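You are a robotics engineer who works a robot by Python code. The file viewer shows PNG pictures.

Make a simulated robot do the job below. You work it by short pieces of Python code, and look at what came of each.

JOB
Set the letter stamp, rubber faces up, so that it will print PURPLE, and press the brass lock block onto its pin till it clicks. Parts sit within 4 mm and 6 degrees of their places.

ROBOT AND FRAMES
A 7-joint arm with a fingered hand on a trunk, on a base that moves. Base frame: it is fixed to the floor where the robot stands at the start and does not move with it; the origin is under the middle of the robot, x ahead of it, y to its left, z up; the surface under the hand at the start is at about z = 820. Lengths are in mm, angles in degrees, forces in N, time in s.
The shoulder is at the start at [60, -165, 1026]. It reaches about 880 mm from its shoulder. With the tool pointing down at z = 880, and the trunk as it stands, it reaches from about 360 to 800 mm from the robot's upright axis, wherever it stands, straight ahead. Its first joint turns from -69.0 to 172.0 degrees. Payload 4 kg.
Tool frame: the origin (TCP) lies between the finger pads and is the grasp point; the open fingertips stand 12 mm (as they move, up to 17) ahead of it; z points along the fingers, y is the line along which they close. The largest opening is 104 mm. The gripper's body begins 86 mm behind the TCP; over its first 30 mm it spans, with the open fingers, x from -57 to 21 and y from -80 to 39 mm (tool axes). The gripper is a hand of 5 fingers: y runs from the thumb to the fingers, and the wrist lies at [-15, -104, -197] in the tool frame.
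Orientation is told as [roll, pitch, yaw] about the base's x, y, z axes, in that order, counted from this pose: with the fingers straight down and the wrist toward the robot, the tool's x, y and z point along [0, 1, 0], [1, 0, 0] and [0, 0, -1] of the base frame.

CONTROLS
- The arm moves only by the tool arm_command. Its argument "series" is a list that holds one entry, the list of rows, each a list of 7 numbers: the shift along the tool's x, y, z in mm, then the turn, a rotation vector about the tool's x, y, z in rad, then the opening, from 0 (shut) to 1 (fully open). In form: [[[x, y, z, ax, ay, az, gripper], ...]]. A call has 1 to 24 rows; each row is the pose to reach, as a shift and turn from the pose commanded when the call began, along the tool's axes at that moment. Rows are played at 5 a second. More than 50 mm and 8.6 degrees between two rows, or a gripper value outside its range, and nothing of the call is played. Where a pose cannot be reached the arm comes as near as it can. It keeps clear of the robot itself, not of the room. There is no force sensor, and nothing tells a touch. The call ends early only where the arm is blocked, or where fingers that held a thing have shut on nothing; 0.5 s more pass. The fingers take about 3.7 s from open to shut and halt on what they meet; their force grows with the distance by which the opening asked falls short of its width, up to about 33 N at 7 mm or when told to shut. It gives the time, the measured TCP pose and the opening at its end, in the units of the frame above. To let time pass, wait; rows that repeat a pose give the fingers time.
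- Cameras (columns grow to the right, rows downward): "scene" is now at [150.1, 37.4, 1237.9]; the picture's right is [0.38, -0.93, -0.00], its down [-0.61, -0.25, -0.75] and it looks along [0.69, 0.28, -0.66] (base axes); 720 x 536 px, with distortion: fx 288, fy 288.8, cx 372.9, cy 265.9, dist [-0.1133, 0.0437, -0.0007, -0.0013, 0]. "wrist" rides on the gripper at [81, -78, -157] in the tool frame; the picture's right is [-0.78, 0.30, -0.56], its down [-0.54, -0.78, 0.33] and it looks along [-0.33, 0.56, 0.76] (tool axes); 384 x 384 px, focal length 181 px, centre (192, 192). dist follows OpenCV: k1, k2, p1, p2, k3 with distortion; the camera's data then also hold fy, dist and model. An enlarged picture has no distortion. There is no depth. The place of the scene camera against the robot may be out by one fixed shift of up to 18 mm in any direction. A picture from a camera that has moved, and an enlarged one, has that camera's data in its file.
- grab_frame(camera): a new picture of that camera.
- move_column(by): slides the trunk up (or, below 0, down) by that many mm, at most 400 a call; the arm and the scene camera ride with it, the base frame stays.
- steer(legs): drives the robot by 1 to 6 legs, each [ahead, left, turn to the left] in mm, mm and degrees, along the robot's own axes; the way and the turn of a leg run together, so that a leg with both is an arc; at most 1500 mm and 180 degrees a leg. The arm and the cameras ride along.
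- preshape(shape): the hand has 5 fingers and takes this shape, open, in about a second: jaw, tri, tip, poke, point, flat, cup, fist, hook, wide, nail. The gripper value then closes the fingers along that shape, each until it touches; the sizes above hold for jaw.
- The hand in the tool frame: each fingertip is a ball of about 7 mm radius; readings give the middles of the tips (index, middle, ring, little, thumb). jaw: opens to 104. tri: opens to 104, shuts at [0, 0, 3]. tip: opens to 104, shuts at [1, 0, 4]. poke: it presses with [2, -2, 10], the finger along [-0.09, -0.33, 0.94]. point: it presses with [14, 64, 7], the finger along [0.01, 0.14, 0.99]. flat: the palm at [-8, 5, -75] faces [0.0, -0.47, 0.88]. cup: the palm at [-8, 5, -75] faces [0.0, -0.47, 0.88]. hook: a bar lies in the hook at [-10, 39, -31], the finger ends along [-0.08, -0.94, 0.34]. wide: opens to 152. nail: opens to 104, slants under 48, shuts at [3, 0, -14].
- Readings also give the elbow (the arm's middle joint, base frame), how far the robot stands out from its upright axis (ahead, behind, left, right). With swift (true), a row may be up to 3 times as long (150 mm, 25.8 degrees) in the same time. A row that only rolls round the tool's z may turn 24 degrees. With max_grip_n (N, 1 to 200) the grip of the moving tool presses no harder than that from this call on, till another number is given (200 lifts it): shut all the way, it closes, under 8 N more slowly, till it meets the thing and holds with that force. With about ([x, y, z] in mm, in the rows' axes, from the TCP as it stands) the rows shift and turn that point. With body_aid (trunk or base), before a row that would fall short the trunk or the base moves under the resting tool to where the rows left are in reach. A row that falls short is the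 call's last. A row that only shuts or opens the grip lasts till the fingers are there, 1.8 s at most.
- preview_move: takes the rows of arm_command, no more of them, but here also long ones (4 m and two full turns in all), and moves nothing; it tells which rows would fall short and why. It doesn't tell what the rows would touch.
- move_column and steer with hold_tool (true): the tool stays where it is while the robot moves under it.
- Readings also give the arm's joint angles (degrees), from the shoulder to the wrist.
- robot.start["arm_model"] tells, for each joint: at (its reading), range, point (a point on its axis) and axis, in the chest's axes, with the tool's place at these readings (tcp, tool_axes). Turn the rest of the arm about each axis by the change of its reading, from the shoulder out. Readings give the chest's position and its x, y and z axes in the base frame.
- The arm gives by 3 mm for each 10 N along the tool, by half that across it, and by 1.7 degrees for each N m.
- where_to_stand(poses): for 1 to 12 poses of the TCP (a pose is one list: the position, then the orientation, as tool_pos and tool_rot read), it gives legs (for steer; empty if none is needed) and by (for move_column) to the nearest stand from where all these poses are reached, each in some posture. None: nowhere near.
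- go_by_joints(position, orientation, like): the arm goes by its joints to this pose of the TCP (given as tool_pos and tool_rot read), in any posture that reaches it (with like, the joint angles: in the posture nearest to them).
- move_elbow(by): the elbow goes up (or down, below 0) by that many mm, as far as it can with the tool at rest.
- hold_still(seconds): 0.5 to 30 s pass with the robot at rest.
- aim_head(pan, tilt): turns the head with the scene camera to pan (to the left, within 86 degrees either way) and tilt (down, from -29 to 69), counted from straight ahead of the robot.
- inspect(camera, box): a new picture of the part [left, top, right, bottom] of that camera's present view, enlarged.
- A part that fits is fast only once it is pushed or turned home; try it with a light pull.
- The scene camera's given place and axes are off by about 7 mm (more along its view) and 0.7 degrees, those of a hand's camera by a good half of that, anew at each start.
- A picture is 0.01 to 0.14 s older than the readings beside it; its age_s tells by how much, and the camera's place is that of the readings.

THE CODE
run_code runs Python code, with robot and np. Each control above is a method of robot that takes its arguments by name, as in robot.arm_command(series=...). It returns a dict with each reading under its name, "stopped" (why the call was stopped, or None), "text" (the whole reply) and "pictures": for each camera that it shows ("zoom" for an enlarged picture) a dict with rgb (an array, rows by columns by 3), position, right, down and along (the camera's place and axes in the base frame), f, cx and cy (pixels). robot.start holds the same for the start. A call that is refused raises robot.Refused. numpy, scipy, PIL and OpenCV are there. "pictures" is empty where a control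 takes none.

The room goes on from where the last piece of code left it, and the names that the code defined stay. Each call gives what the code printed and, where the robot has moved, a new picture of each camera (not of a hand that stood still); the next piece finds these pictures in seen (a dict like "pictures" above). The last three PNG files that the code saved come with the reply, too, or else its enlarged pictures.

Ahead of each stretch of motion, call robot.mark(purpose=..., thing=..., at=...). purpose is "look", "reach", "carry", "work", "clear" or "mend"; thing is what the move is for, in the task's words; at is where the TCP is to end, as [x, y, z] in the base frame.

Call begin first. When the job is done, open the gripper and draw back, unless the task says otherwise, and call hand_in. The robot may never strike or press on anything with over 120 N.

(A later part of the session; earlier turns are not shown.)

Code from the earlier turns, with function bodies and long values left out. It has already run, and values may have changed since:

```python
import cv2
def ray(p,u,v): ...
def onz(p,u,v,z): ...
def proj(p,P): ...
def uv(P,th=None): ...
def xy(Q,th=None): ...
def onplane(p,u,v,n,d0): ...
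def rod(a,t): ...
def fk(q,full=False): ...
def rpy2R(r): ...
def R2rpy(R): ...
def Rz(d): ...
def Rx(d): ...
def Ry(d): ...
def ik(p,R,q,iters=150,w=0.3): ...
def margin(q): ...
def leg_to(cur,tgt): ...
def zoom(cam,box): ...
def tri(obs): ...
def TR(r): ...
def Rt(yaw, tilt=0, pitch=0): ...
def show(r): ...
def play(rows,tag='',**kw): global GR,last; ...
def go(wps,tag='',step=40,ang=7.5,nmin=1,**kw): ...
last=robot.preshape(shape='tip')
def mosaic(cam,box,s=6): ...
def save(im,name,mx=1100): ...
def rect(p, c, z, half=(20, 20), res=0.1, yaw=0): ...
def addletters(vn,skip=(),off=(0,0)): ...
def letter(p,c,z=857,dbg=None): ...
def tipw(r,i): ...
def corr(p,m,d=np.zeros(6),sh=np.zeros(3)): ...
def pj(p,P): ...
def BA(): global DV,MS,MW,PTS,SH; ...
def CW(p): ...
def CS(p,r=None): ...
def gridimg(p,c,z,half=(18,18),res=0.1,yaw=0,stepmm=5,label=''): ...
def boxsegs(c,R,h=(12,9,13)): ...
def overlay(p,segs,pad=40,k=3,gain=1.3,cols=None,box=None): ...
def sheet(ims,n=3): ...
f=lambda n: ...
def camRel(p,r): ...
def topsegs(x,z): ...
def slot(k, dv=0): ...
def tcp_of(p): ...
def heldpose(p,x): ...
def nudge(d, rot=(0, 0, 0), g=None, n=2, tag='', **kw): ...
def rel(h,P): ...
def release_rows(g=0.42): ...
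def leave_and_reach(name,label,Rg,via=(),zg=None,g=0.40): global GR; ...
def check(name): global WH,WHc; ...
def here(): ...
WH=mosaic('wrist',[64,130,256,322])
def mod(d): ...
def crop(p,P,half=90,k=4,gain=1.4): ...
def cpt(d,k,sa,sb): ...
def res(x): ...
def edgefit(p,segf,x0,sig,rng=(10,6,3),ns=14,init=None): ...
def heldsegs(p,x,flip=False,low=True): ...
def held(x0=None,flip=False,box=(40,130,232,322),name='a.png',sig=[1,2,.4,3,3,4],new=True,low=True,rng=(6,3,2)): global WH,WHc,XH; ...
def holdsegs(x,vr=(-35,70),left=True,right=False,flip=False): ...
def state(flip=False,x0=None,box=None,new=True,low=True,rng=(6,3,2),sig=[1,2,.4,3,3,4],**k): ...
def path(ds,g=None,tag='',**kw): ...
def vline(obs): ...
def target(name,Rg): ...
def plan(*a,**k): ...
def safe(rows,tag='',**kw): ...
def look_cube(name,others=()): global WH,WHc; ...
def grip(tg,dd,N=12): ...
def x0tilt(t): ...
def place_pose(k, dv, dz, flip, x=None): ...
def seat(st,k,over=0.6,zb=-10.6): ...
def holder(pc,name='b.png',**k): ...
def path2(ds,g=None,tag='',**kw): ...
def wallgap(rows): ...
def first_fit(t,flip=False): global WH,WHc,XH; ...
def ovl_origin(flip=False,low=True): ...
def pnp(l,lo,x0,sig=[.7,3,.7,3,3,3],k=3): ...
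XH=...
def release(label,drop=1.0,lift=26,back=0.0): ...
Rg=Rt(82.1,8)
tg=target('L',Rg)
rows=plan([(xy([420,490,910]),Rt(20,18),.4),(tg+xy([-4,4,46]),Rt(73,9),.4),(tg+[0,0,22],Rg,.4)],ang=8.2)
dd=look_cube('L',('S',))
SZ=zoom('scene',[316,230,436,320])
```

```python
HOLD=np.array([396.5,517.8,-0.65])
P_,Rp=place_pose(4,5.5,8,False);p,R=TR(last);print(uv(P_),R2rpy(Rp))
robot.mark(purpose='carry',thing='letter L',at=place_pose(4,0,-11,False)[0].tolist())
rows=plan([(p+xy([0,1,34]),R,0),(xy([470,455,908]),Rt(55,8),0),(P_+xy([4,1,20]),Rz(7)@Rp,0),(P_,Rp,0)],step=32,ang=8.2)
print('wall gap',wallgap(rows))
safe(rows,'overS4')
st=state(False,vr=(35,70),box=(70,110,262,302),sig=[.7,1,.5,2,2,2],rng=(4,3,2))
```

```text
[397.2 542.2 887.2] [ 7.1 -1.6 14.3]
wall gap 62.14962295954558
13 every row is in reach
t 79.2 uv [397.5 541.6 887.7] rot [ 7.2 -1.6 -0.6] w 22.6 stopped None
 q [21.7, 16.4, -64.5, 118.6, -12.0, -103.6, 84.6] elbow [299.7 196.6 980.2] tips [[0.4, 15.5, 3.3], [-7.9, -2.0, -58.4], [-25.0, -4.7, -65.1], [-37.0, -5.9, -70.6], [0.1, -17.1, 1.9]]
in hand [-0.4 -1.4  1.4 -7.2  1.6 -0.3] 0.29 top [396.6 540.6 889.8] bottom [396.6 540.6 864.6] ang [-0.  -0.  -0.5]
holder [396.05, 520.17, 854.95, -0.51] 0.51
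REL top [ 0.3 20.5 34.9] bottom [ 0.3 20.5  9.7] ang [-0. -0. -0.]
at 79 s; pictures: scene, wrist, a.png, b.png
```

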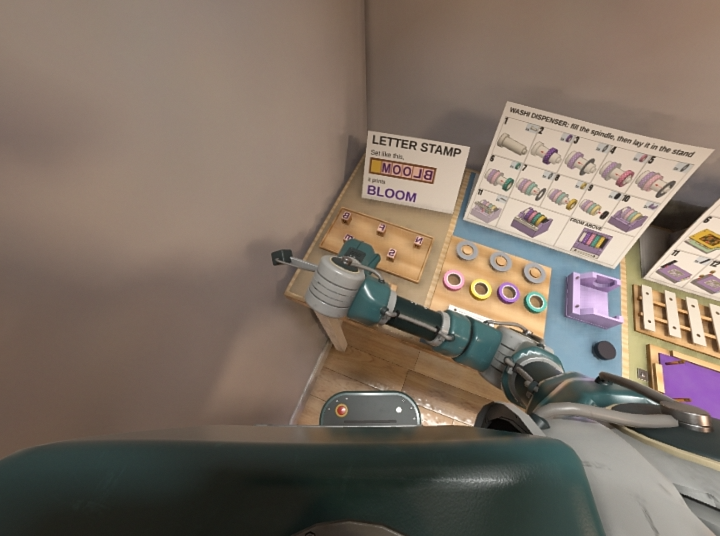

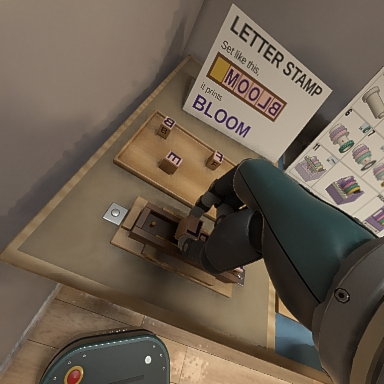

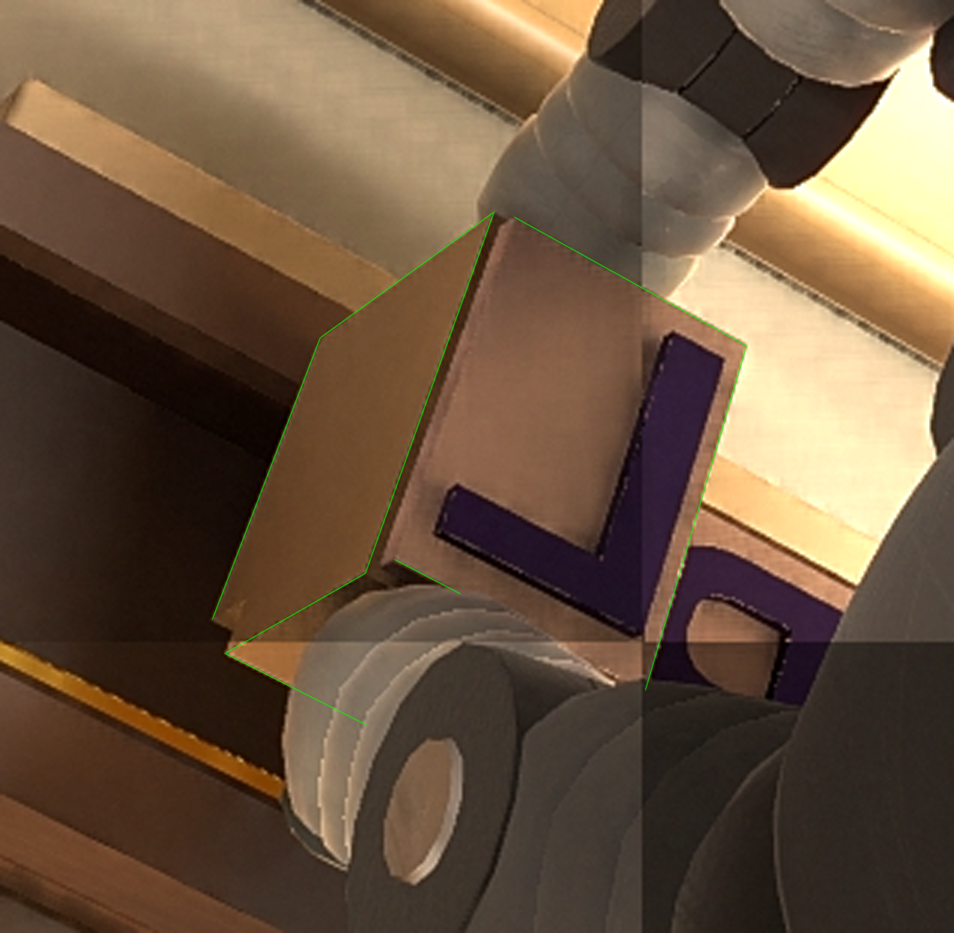

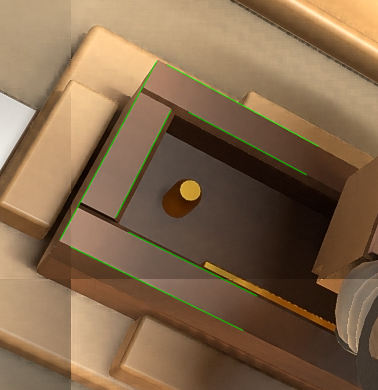

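```python
r=nudge([-0.2,-0.7,-11.5],n=4)
st=state(False,vr=(35,70),box=(70,110,262,302),sig=[.5,.5,.5,1,1,1],rng=(3,2))
```

```text
t 80.5 uv [397.8 541.7 875. ] rot [ 7.2 -1.6 -0.6] w 22.7 stopped None
 q [20.8, 16.8, -64.8, 117.0, -12.6, -101.5, 85.3] elbow [294.5 193.1 980.1] tips [[0.4, 15.5, 3.3], [-7.9, -2.0, -58.4], [-25.0, -4.7, -65.1], [-37.0, -5.9, -70.6], [0.1, -17.1, 1.9]]
in hand [-0.6 -1.4  1.5 -7.3  1.6 -0.2] 0.3 top [398.1 540.1 876.6] bottom [398.1 540.1 851.4] ang [-0.1 -0.  -0.6]
holder [397.68, 519.75, 854.94, -0.74] 0.51
REL top [ 0.2 20.4 21.7] bottom [ 0.2 20.3 -3.5] ang [-0.1 -0.   0.2]
at 81 s; pictures: scene, wrist, a.png, b.png
```

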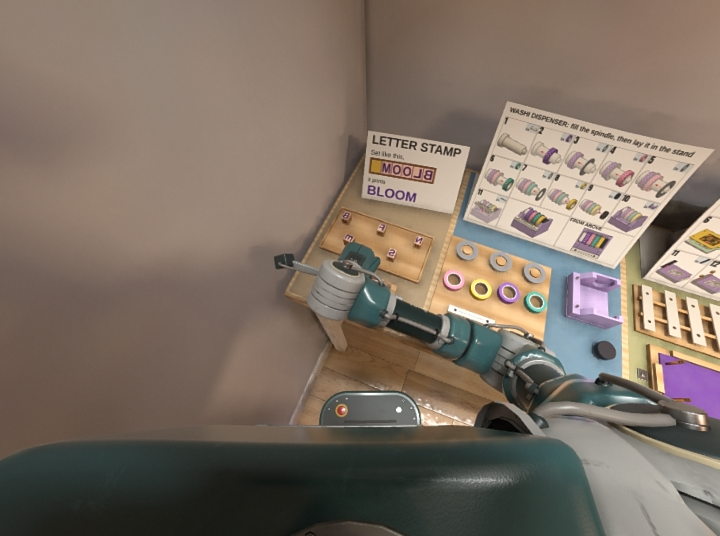

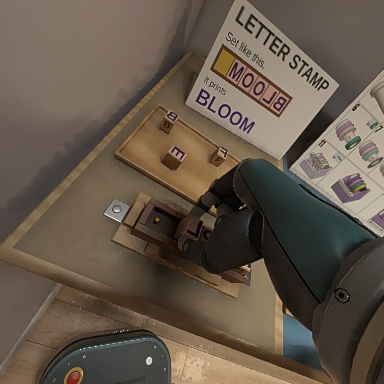

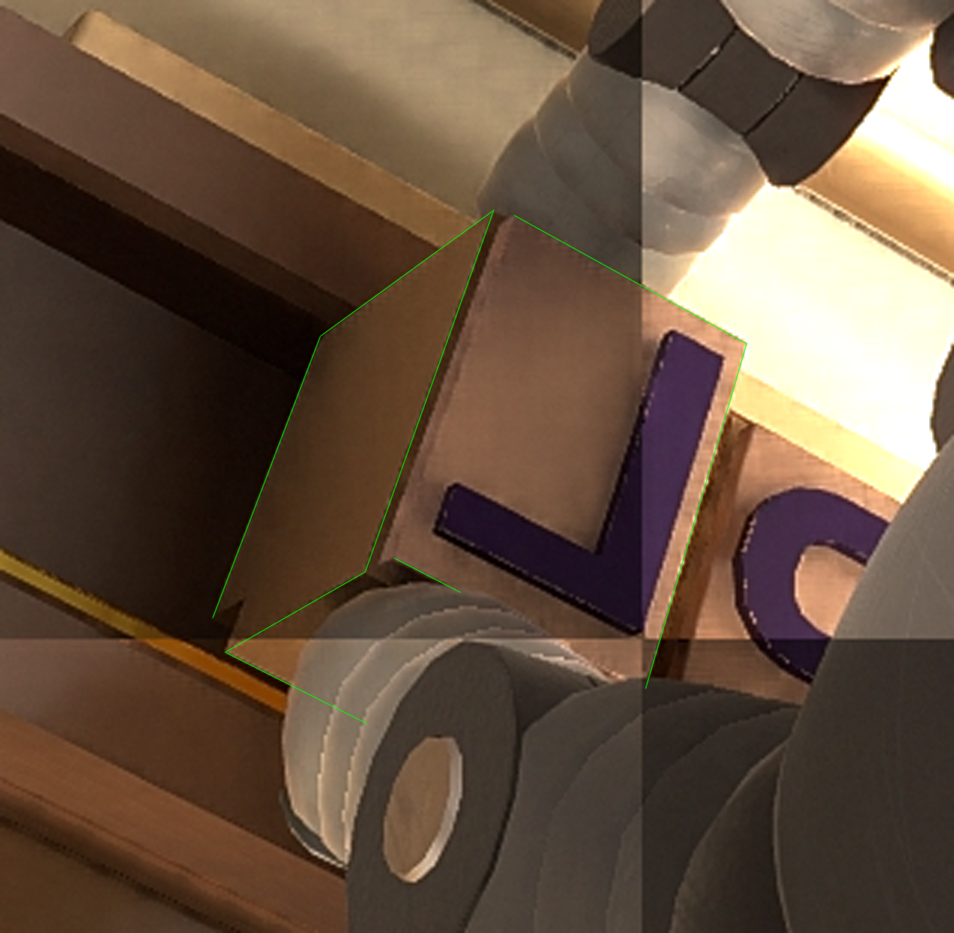

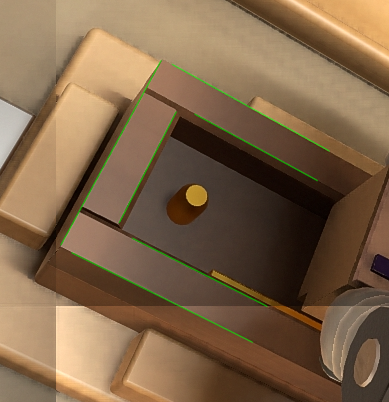

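```python
path([(0,-0.4,-2.5),(0,-1.3,-5),(0,-3.2,-6.3),(-.1,-4.5,-6.8)],tag='seat')
st=state(False,vr=(35,70),box=(70,110,262,302),sig=[.5,.5,.5,1,1,1],rng=(3,2))
```

```text
t 81.6 uv [396.3 537.1 868.5] rot [ 7.3 -1.7 -0.4] w 22.7 stopped None
 q [20.0, 17.7, -64.9, 117.0, -13.0, -100.3, 85.8] elbow [291.7 186.6 976.9] tips [[0.4, 15.5, 3.3], [-7.9, -2.0, -58.4], [-25.0, -4.7, -65.1], [-37.0, -5.9, -70.6], [0.1, -17.1, 1.9]]
in hand [-0.4 -1.2  1.5 -6.6  1.4 -0.3] 0.43 top [396.1 536.1 869.9] bottom [396.2 536.3 844.7] ang [ 0.6 -0.2 -0.7]
holder [395.96, 519.71, 854.78, -0.55] 0.47
REL top [-0.  16.4 15.1] bottom [  0.1  16.6 -10.1] ang [ 0.6 -0.2 -0.1]
at 82 s; pictures: scene, wrist, a.png, b.png
```

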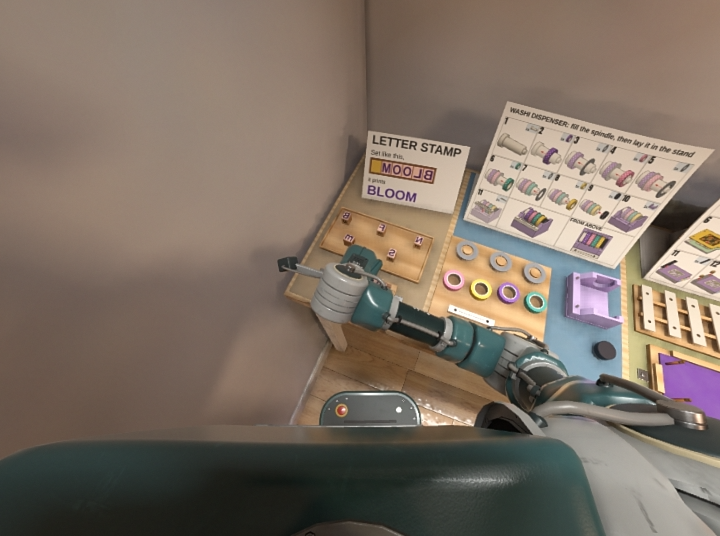

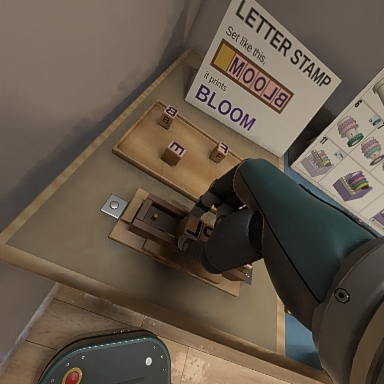

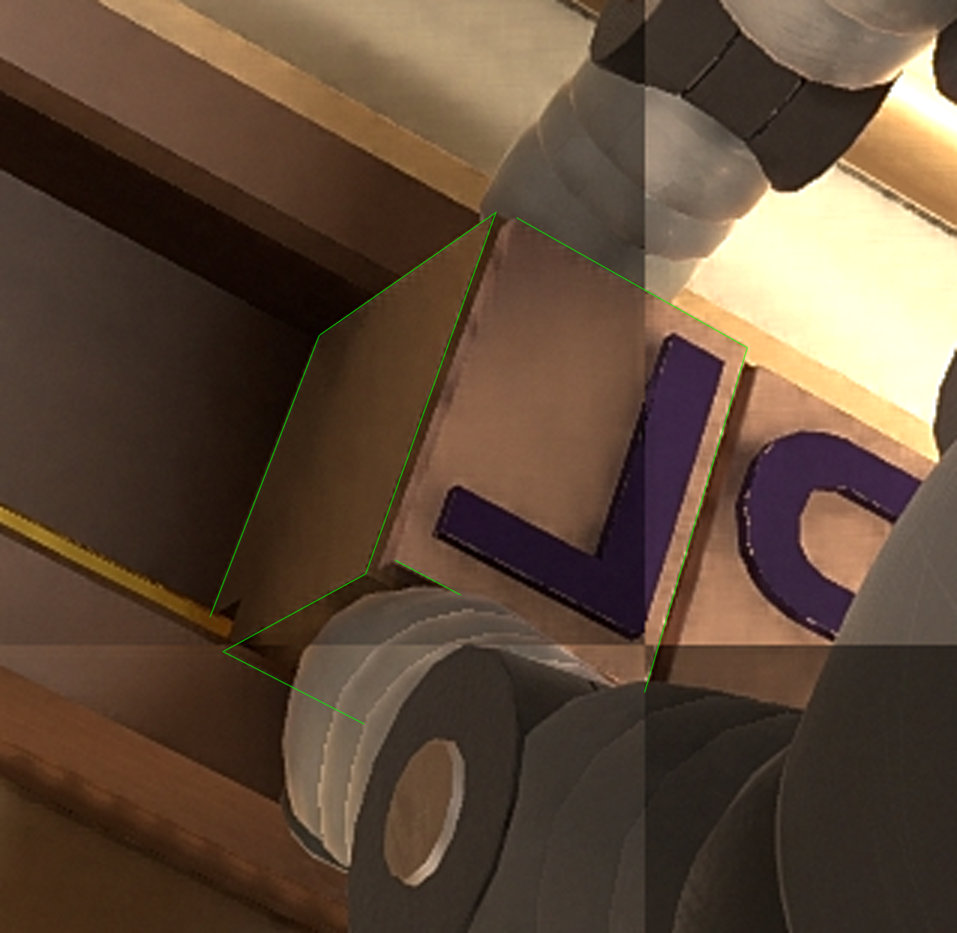

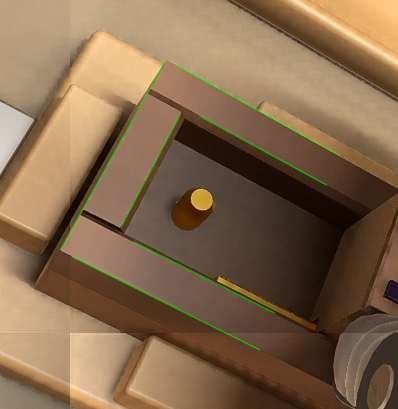

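```python
release('letter L',0.6,back=0.3)
Rg=Rt(83.3,8);tg=target('E',Rg);p,R=TR(last)
robot.mark(purpose='reach',thing='letter E',at=tg.tolist())
rows=plan([(xy([415,545,910]),Rt(20,8),.4),(tg+xy([-4,-2,44]),Rt(74,8),.4),(tg+[0,0,21],Rg,.4)],ang=8.2)
print('wall gap',wallgap(rows));assert wallgap(rows)>15
safe(rows,'atE');print('aim',uv(tg))
dd=look_cube('E',('S',));save(WH['rgb'],'a.png')
SZ=zoom('scene',[316,230,436,320]);save(SZ['rgb'],'b.png')
```

```text
t 83.8 uv [397.9 536.4 895.9] rot [ 7.1 -1.7 -0.4] w 43.3 stopped None
 q [22.2, 16.8, -64.1, 120.1, -11.3, -104.9, 84.1] elbow [298.8 195.9 982.5] tips [[0.4, 27.9, 4.4], [-8.3, -3.2, -46.5], [-24.9, -7.1, -55.8], [-35.8, -8.1, -62.0], [0.5, -30.4, 2.8]]
wall gap 32.64899744387424
12 every row is in reach
t 87.2 uv [496.8 586.5 872.1] rot [ 7.9  0.  83. ] w 43.3 stopped None
 q [47.4, 27.6, -66.2, 88.2, 67.7, -54.4, -11.6] elbow [ 416.6  174.8 1080.1] tips [[0.4, 27.9, 4.4], [-8.3, -3.2, -46.5], [-24.9, -7.1, -55.8], [-35.8, -8.1, -62.0], [0.5, -30.4, 2.8]]
aim [499.  587.6 852.8]
E [-1.4 -0.2 -0. ] 161
S None
cam tcp [495.3 587.2 872. ]
at 87 s; pictures: scene, wrist, a.png, b.png
```

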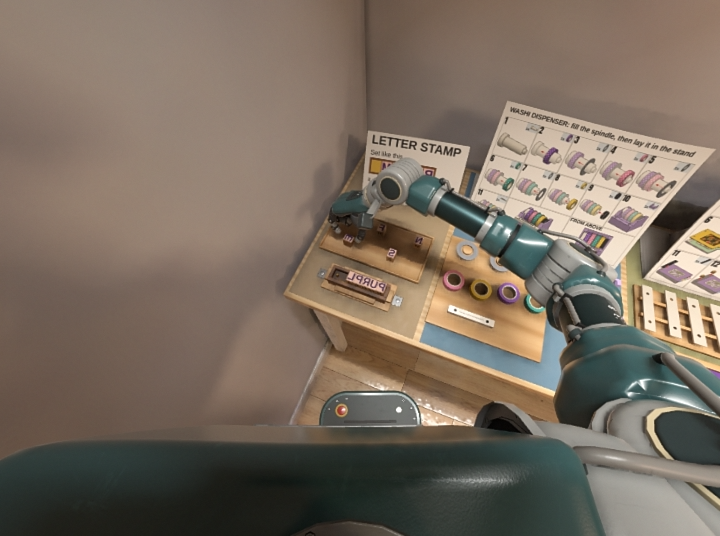

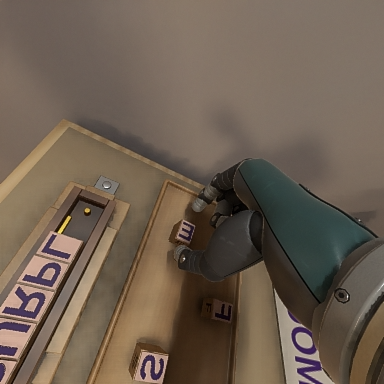

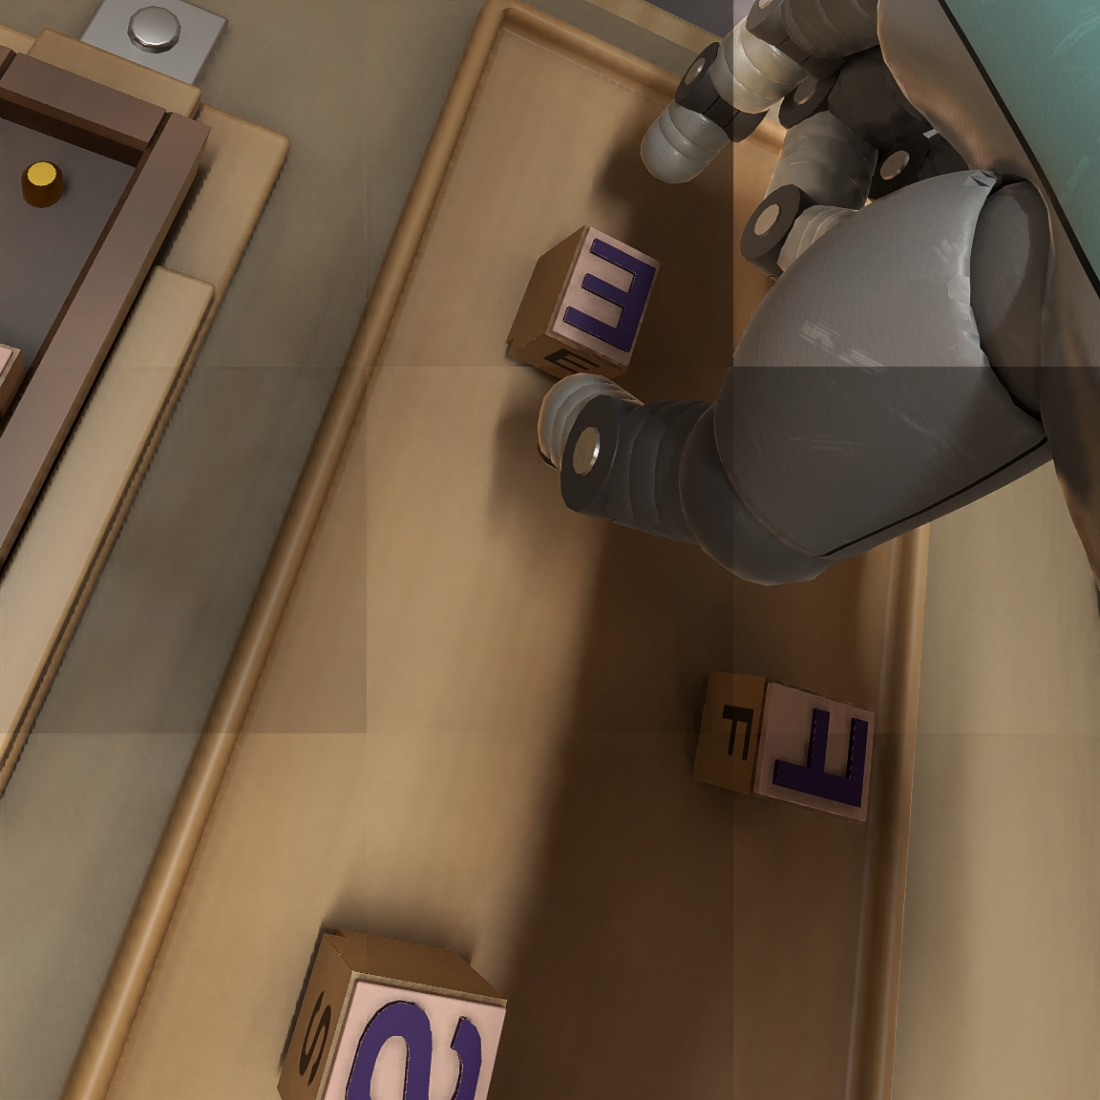

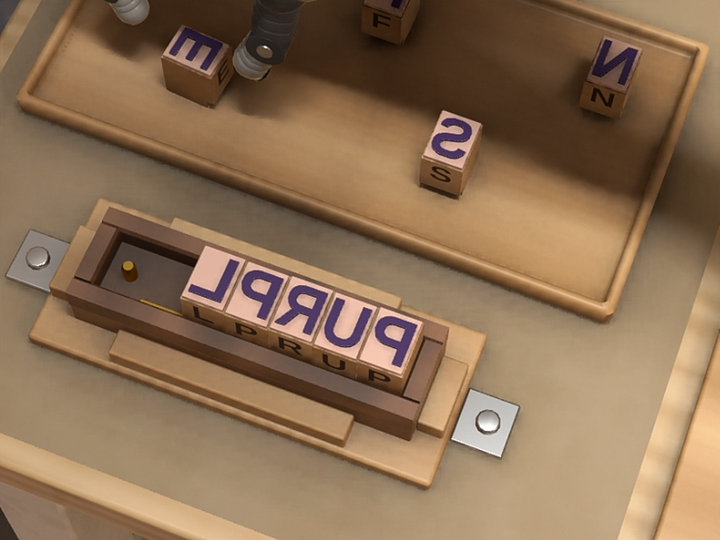

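```python
grip(tg,dd)
first_fit(8)
```

```text
t 90.1 uv [500.6 588.  852.5] rot [ 7.9  0.  83. ] w 21.8 stopped None
 q [46.3, 26.5, -66.5, 85.0, 68.0, -52.6, -14.1] elbow [ 411.9  183.3 1074.3] tips [[0.0, 16.8, 3.6], [-9.2, -4.5, -53.9], [-24.7, -7.7, -62.1], [-36.1, -7.5, -67.4], [-0.1, -17.0, 1.9]]
[(np.float64(0.29), array([ 0.1,  1.2,  0.9, -8.6,  1.3,  1.1])), (np.float64(0.37), array([ 0.1,  1.3,  0.8, -8.8,  1.4,  1.1])), (np.float64(0.37), array([ 0.1,  1.3,  0.8, -8.8,  1.4,  1.1]))]
in hand [ 0.1  1.3  0.8 -8.9  1.5  1.1] 0.35 top [498.8 589.3 854. ] bottom [499.1 588.6 828.8] ang [-1.   1.4 84.2]
at 90 s; pictures: scene, wrist, a.png
```

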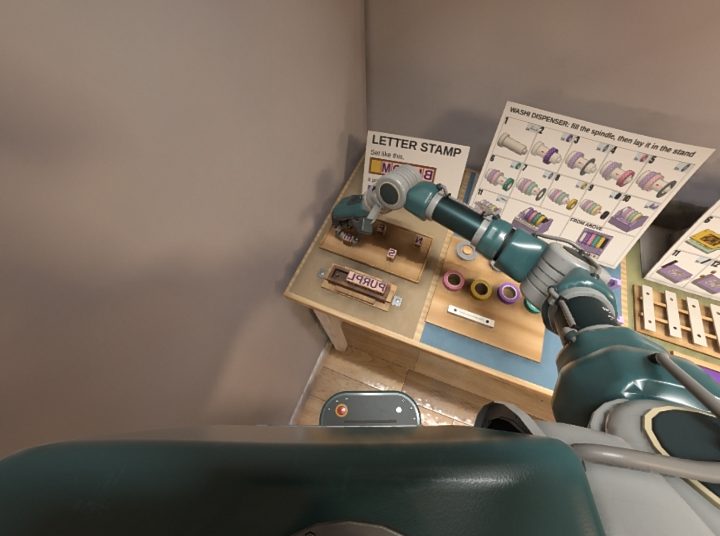

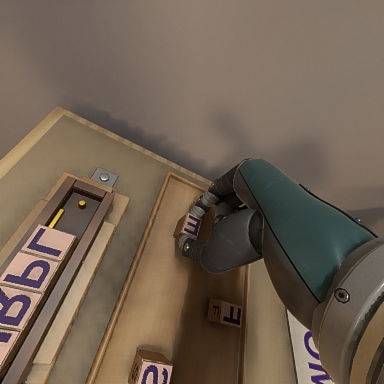

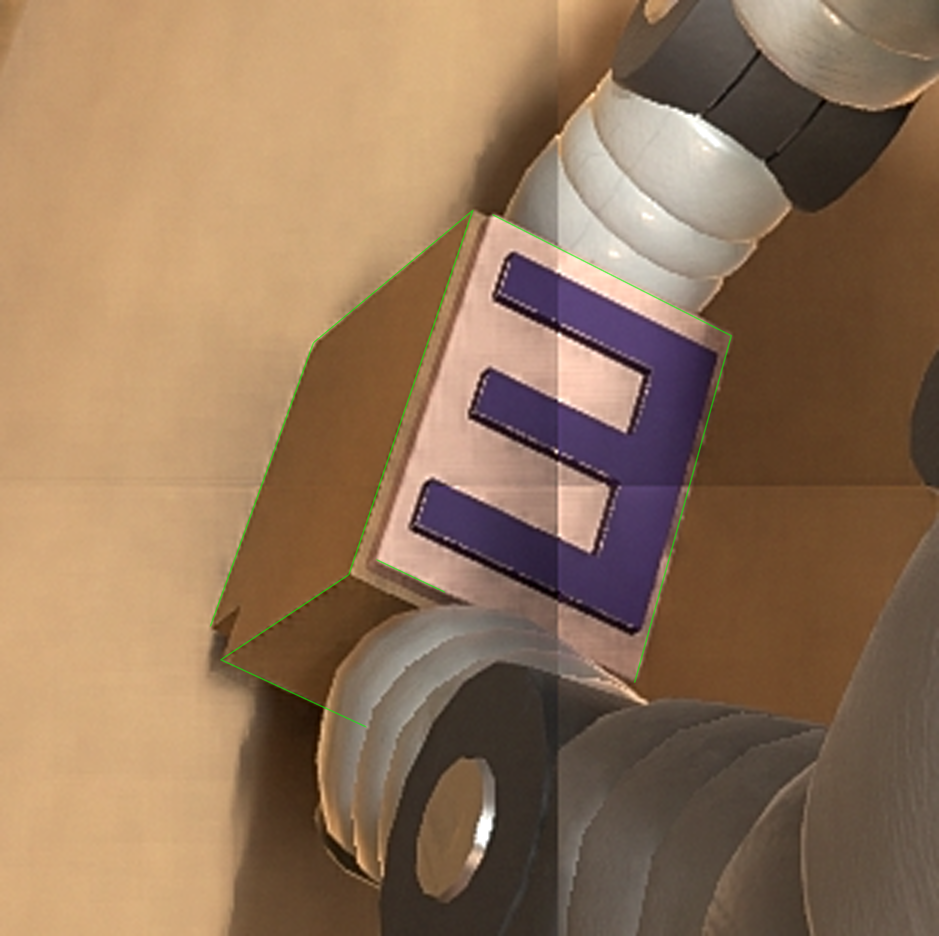

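```python
P_,Rp=place_pose(5,5.0,8,False);p,R=TR(last);print(uv(P_),R2rpy(Rp))
robot.mark(purpose='carry',thing='letter E',at=place_pose(5,0,-11,False)[0].tolist())
rows=plan([(p+xy([-1,0,30]),R,0),(xy([470,578,902]),Rt(55,8),0),(P_+xy([4,2,16]),Rz(7)@Rp,0),(P_,Rp,0)],step=32,ang=8.2)
print('wall gap',wallgap(rows))
safe(rows,'overS5')
st=state(False,vr=(52,70),box=(70,110,262,302),sig=[.7,1,.5,2,2,2],rng=(4,3,2))
```

```text
[396.8 557.1 887.3] [ 8.9 -1.4 13.1]
wall gap 32.30630346007922
13 every row is in reach
t 93.4 uv [397.2 556.3 886.5] rot [ 8.9 -0.9 -1.8] w 20.5 stopped None
 q [22.3, 14.7, -64.8, 116.5, -11.5, -102.8, 86.9] elbow [300.  208.6 981.5] tips [[1.3, 17.1, 4.0], [-8.6, -1.4, -58.0], [-25.0, -3.9, -66.2], [-37.5, -5.1, -70.1], [1.3, -17.3, 3.2]]
in hand [ 0.   1.9  0.8 -7.5  0.5  1.1] 0.59 top [395.7 558.1 887.2] bottom [395.8 558.7 862. ] ang [ 1.4 -0.3 -0.5]
holder [395.96, 518.99, 854.91, -0.6] 0.43
REL top [-0.7 39.1 32.3] bottom [-0.6 39.7  7.1] ang [ 1.4 -0.3  0.1]
at 93 s; pictures: scene, wrist, a.png, b.png
```

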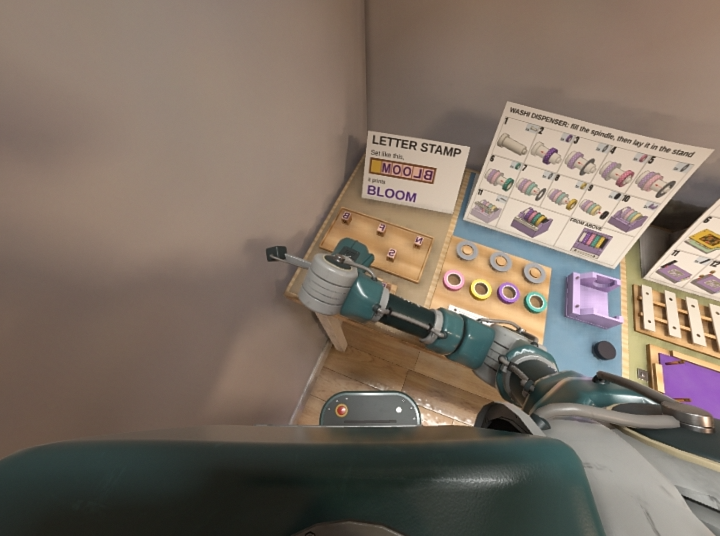

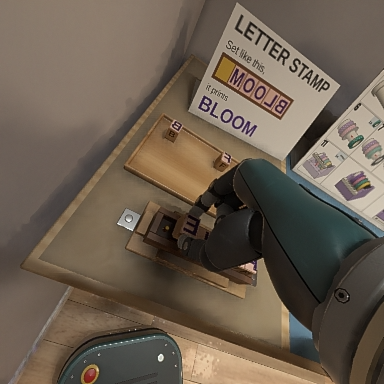

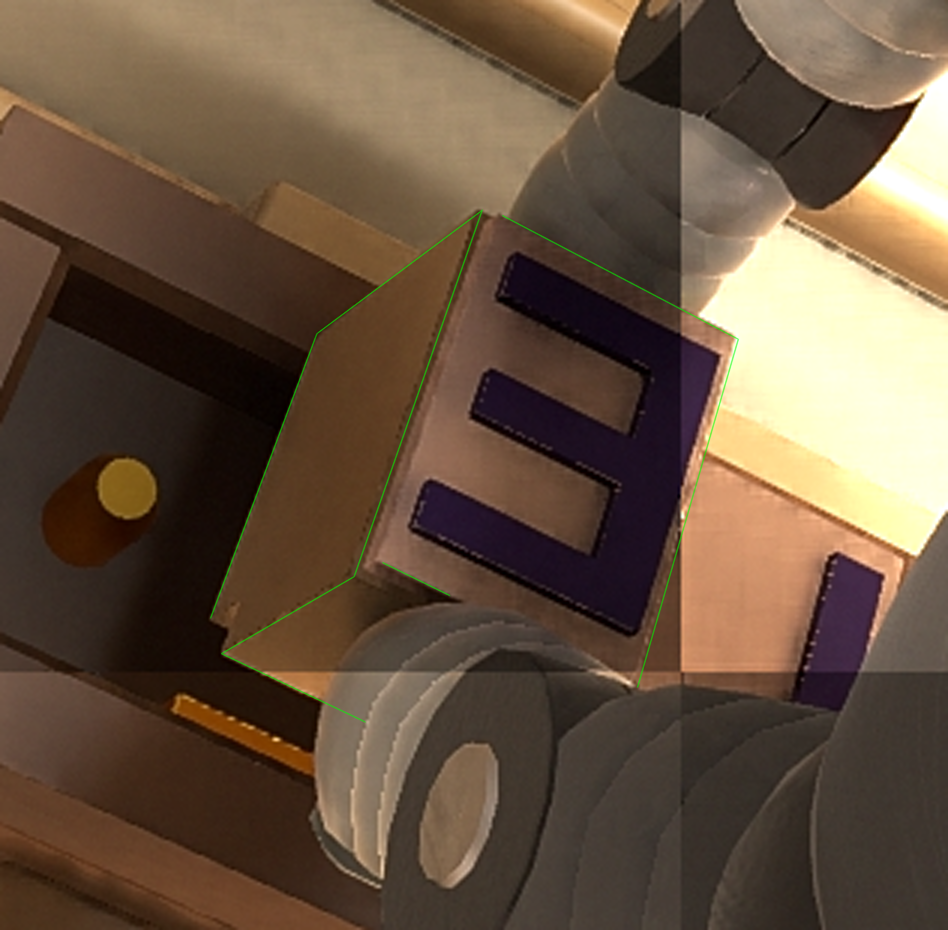

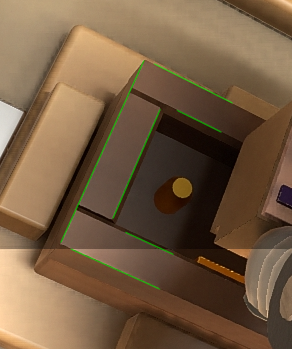

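```python
r=nudge([0.9,-1.8,-9.2],rot=(-.8,0,0),n=4)
st=state(False,x0=XH+[0,.2,0,-.6,0,0],vr=(52,70),box=(70,110,262,302),sig=[.5,.5,.5,1,1,1],rng=(3,2))
```

```text
t 94.5 uv [397.2 554.7 877.5] rot [ 8.  -1.1 -1.7] w 20.5 stopped None
 q [22.1, 14.7, -65.2, 115.2, -12.1, -102.2, 87.0] elbow [299.  209.8 980.8] tips [[1.3, 17.1, 4.0], [-8.6, -1.4, -58.0], [-25.0, -3.9, -66.2], [-37.5, -5.1, -70.1], [1.3, -17.3, 3.2]]
in hand [ 0.   2.1  0.8 -8.   0.6  1.2] 0.35 top [397.2 557.4 879.1] bottom [397.5 557.5 853.9] ang [ 0.1 -0.7 -0.5]
holder [396.51, 519.17, 855.22, -0.75] 0.38
REL top [ 0.2 38.2 23.9] bottom [ 0.5 38.3 -1.3] ang [ 0.1 -0.7  0.3]
at 94 s; pictures: scene, wrist, a.png, b.png
```

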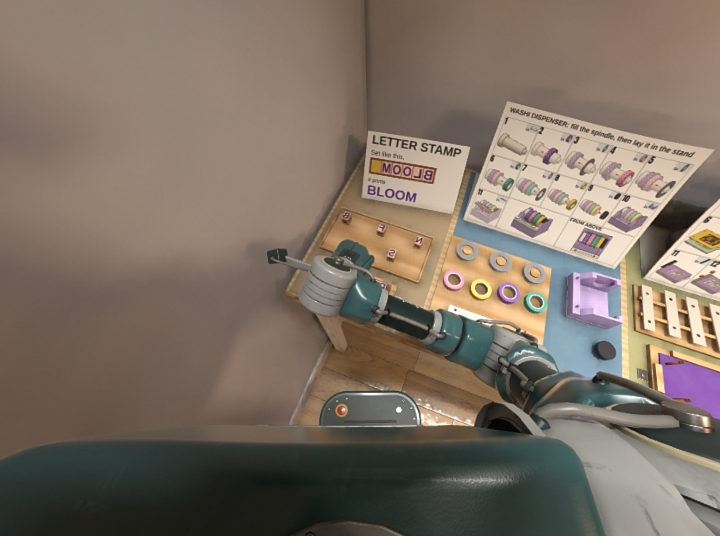

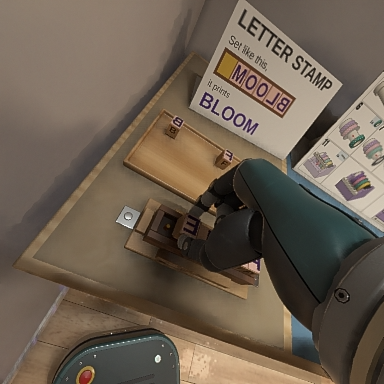

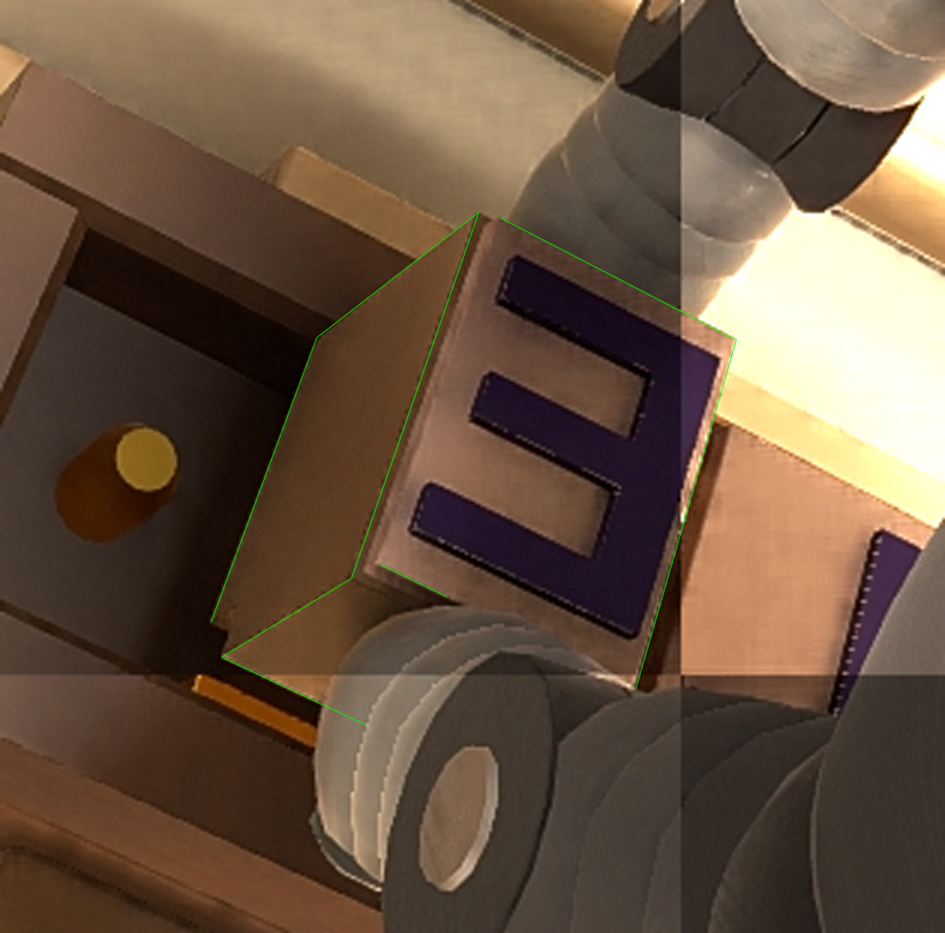

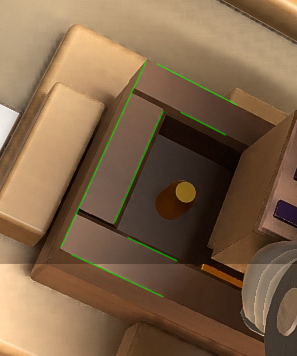

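```python
path([(-.1,-0.4,-3.2),(-.15,-1.3,-6.5),(-.2,-3.2,-8.3),(-.2,-4.4,-9.0)],tag='seat')
st=state(False,vr=(50,70),box=(70,110,262,302),sig=[.5,.5,.5,1,1,1],rng=(3,2))
WE=WH
```

```text
t 95.5 uv [395.6 552.3 868.9] rot [ 8.  -1.  -1.6] w 20.5 stopped None
 q [21.3, 15.5, -65.4, 114.9, -12.5, -100.8, 87.4] elbow [294.6 203.3 980.2] tips [[1.3, 17.1, 4.0], [-8.6, -1.4, -58.0], [-25.0, -3.9, -66.2], [-37.5, -5.1, -70.1], [1.3, -17.3, 3.2]]
in hand [ 0.   2.3  0.8 -7.4  0.7  0.9] 0.51 top [397.1 553.3 871.6] bottom [397.3 553.6 846.4] ang [ 0.6 -0.4 -0.7]
holder [396.86, 519.02, 855.38, -0.7] 0.35
REL top [-0.1 34.3 16.3] bottom [ 0.1 34.6 -8.9] ang [ 0.6 -0.4 -0. ]
at 96 s; pictures: scene, wrist, a.png, b.png
```

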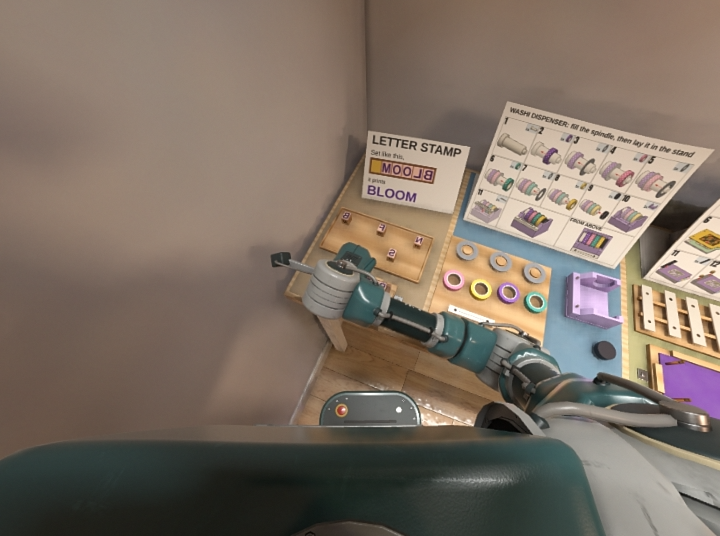

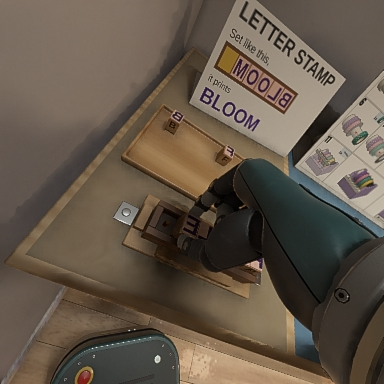

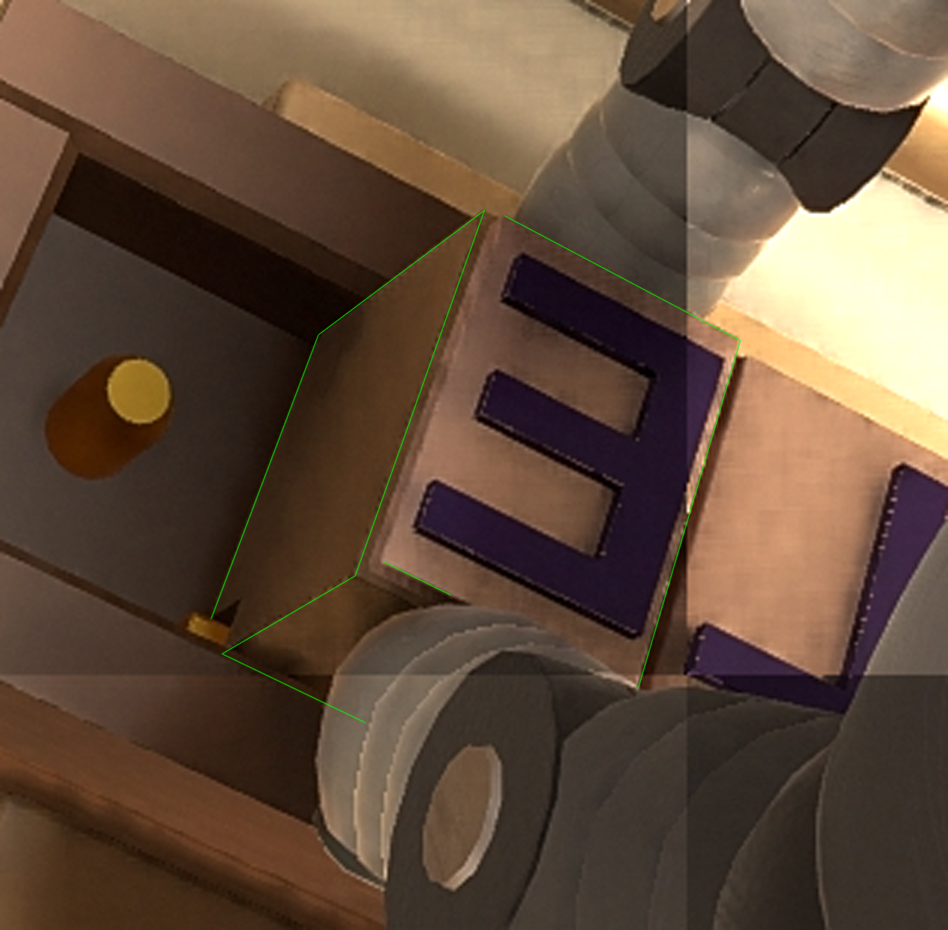

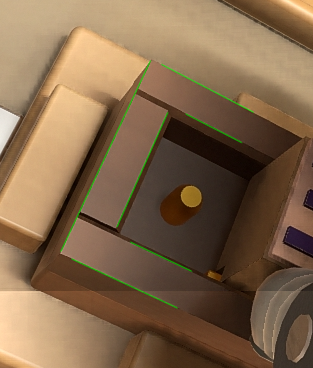

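```python
def rob2base(P):
    x,y,h=last['robot x, y, heading'];return Rz(h)@np.array(P,float)+[x,y,0]
tr=rob2base([520,-230,1070]);print(uv(tr))
p,R=TR(last);robot.mark(purpose='clear',thing='letter E',at=tr.tolist())
f=lambda dz,g:list(map(float,np.r_[R.T@xy([0,.2,dz]),0,0,0,g]))
GR=0.42
rows=[f(-1.7,0),f(-1.7,.42)]+plan([(p+[0,0,35],R,.42),(xy([440,510,960]),Rt(5,6),.42),(tr,Rt(21,0),.45)],step=40)
safe(rows,'travel')
SZ=zoom('scene',[316,252,404,318]);SZ['r']=last;save(SZ['rgb'],'b.png')
h=holder(CS(SZ),None,vr=(45,70),right=True)
save(np.vstack([gridimg(CS(SZ),h[:2],h[2]+16,(25,80),.13,h[3]),gridimg(CS(SZ),h[:2],h[2],(25,80),.13,h[3])]),'a.png',1400)
```

```text
[ 601.8  330.1 1070. ]
13 every row is in reach
t 99.7 uv [ 601.3  328.4 1073.5] rot [-0.1 -0.1 21. ] w 46.3 stopped None
 q [35.9, 52.5, -24.3, 120.8, 45.4, -90.9, 38.2] elbow [ 375.5   29.8 1123.8] tips [[-0.4, 29.3, 3.8], [-8.7, -4.7, -47.1], [-25.2, -6.7, -56.0], [-36.8, -7.7, -62.3], [0.5, -31.4, 3.4]]
holder [396.71, 518.63, 855.78, -0.71] 0.41
at 100 s; pictures: scene, wrist, b.png, a.png
```

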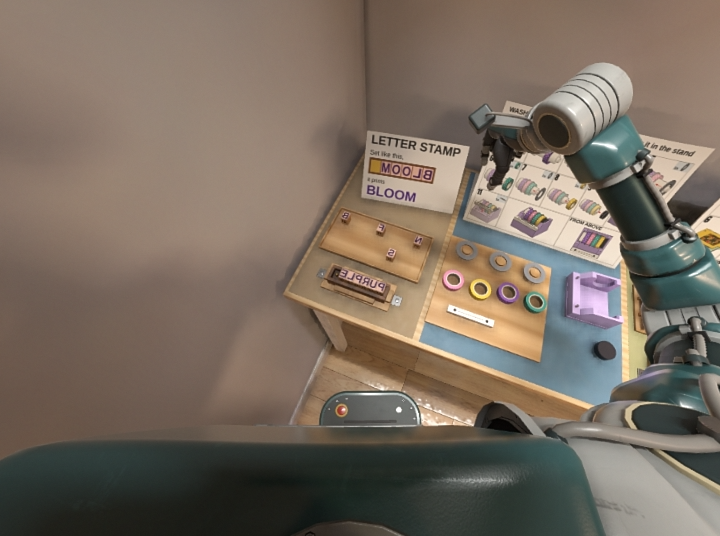

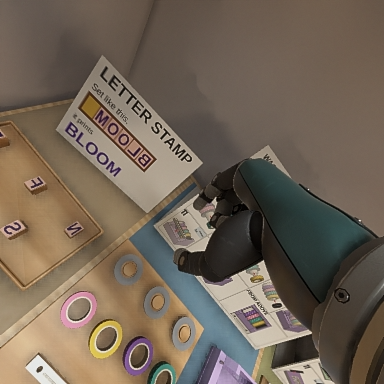

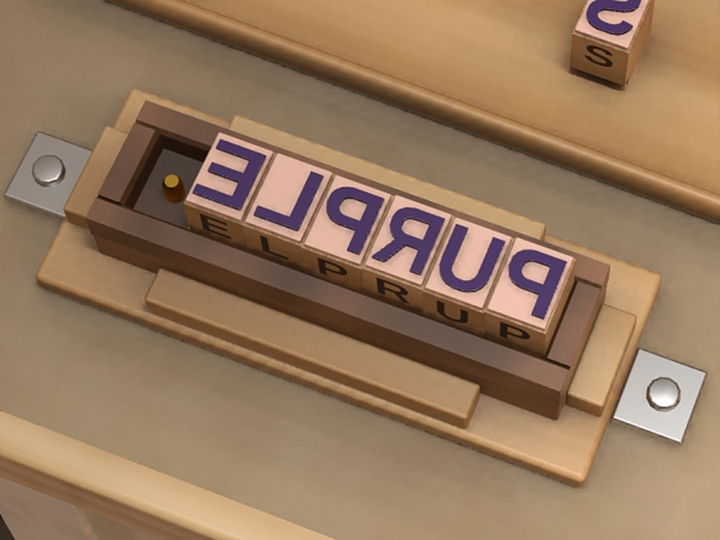

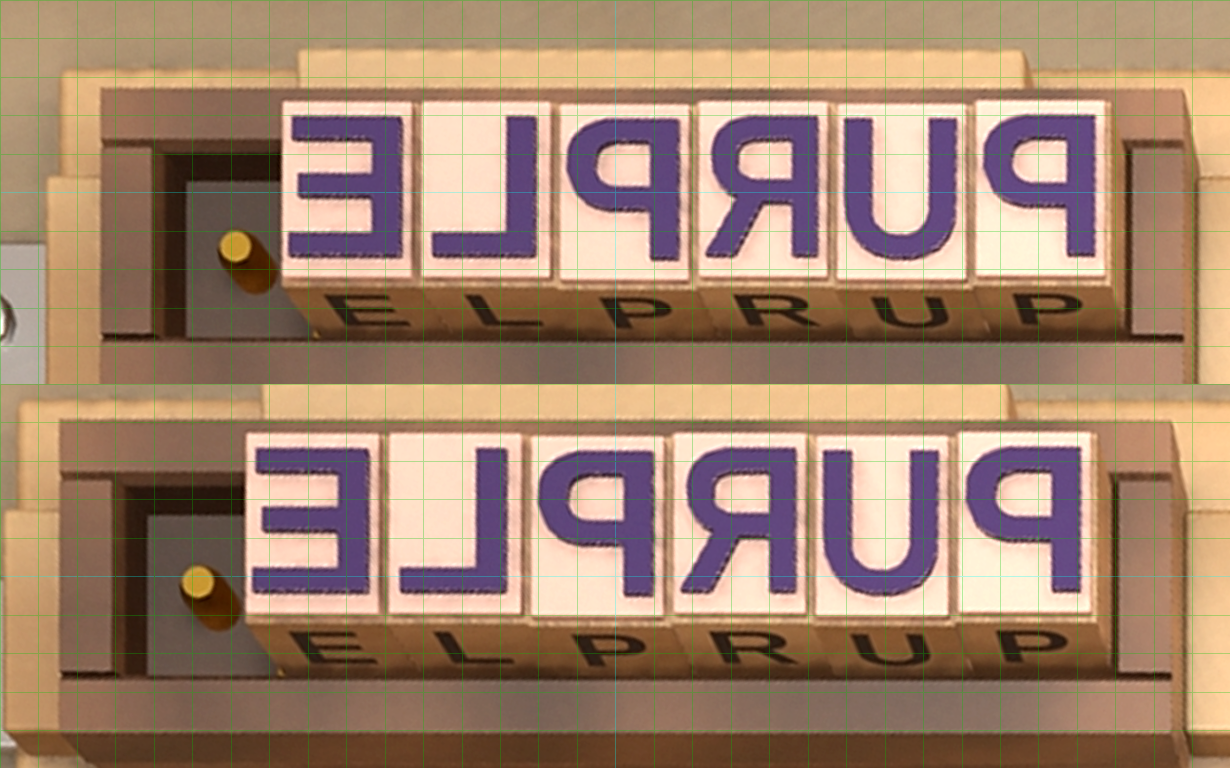

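```python
robot.mark(purpose='look',thing='way to the brass lock block',at=list(last['tool_pos']))
last=robot.aim_head(pan=-85,tilt=50)
SL=CS(robot.grab_frame(camera='scene')['pictures']['scene'],last)
im=SL['rgb'].copy()
for u_ in (-230,290):
    q=proj(SL,[xy([u_,v_,0]) for v_ in np.linspace(100,-850,20)]);cv2.polylines(im,[q.astype(np.int32)],False,(0,255,0),1)
q=proj(SL,[xy([u_,-850,0]) for u_ in np.linspace(-230,290,20)]);cv2.polylines(im,[q.astype(np.int32)],False,(0,255,0),1)
save(cv2.resize(im,None,fx=1.5,fy=1.5),'a.png')
q=proj(SL,xy([680,-620,835]))[0];print(q)
ZL1=zoom('scene',[q[0]-80,q[1]-60,q[0]+80,q[1]+60]);ZL1['r']=last;save(ZL1['rgb'],'b.png')
```

```text
[345.1 165.3]
at 102 s; pictures: scene, wrist, a.png, b.png
```

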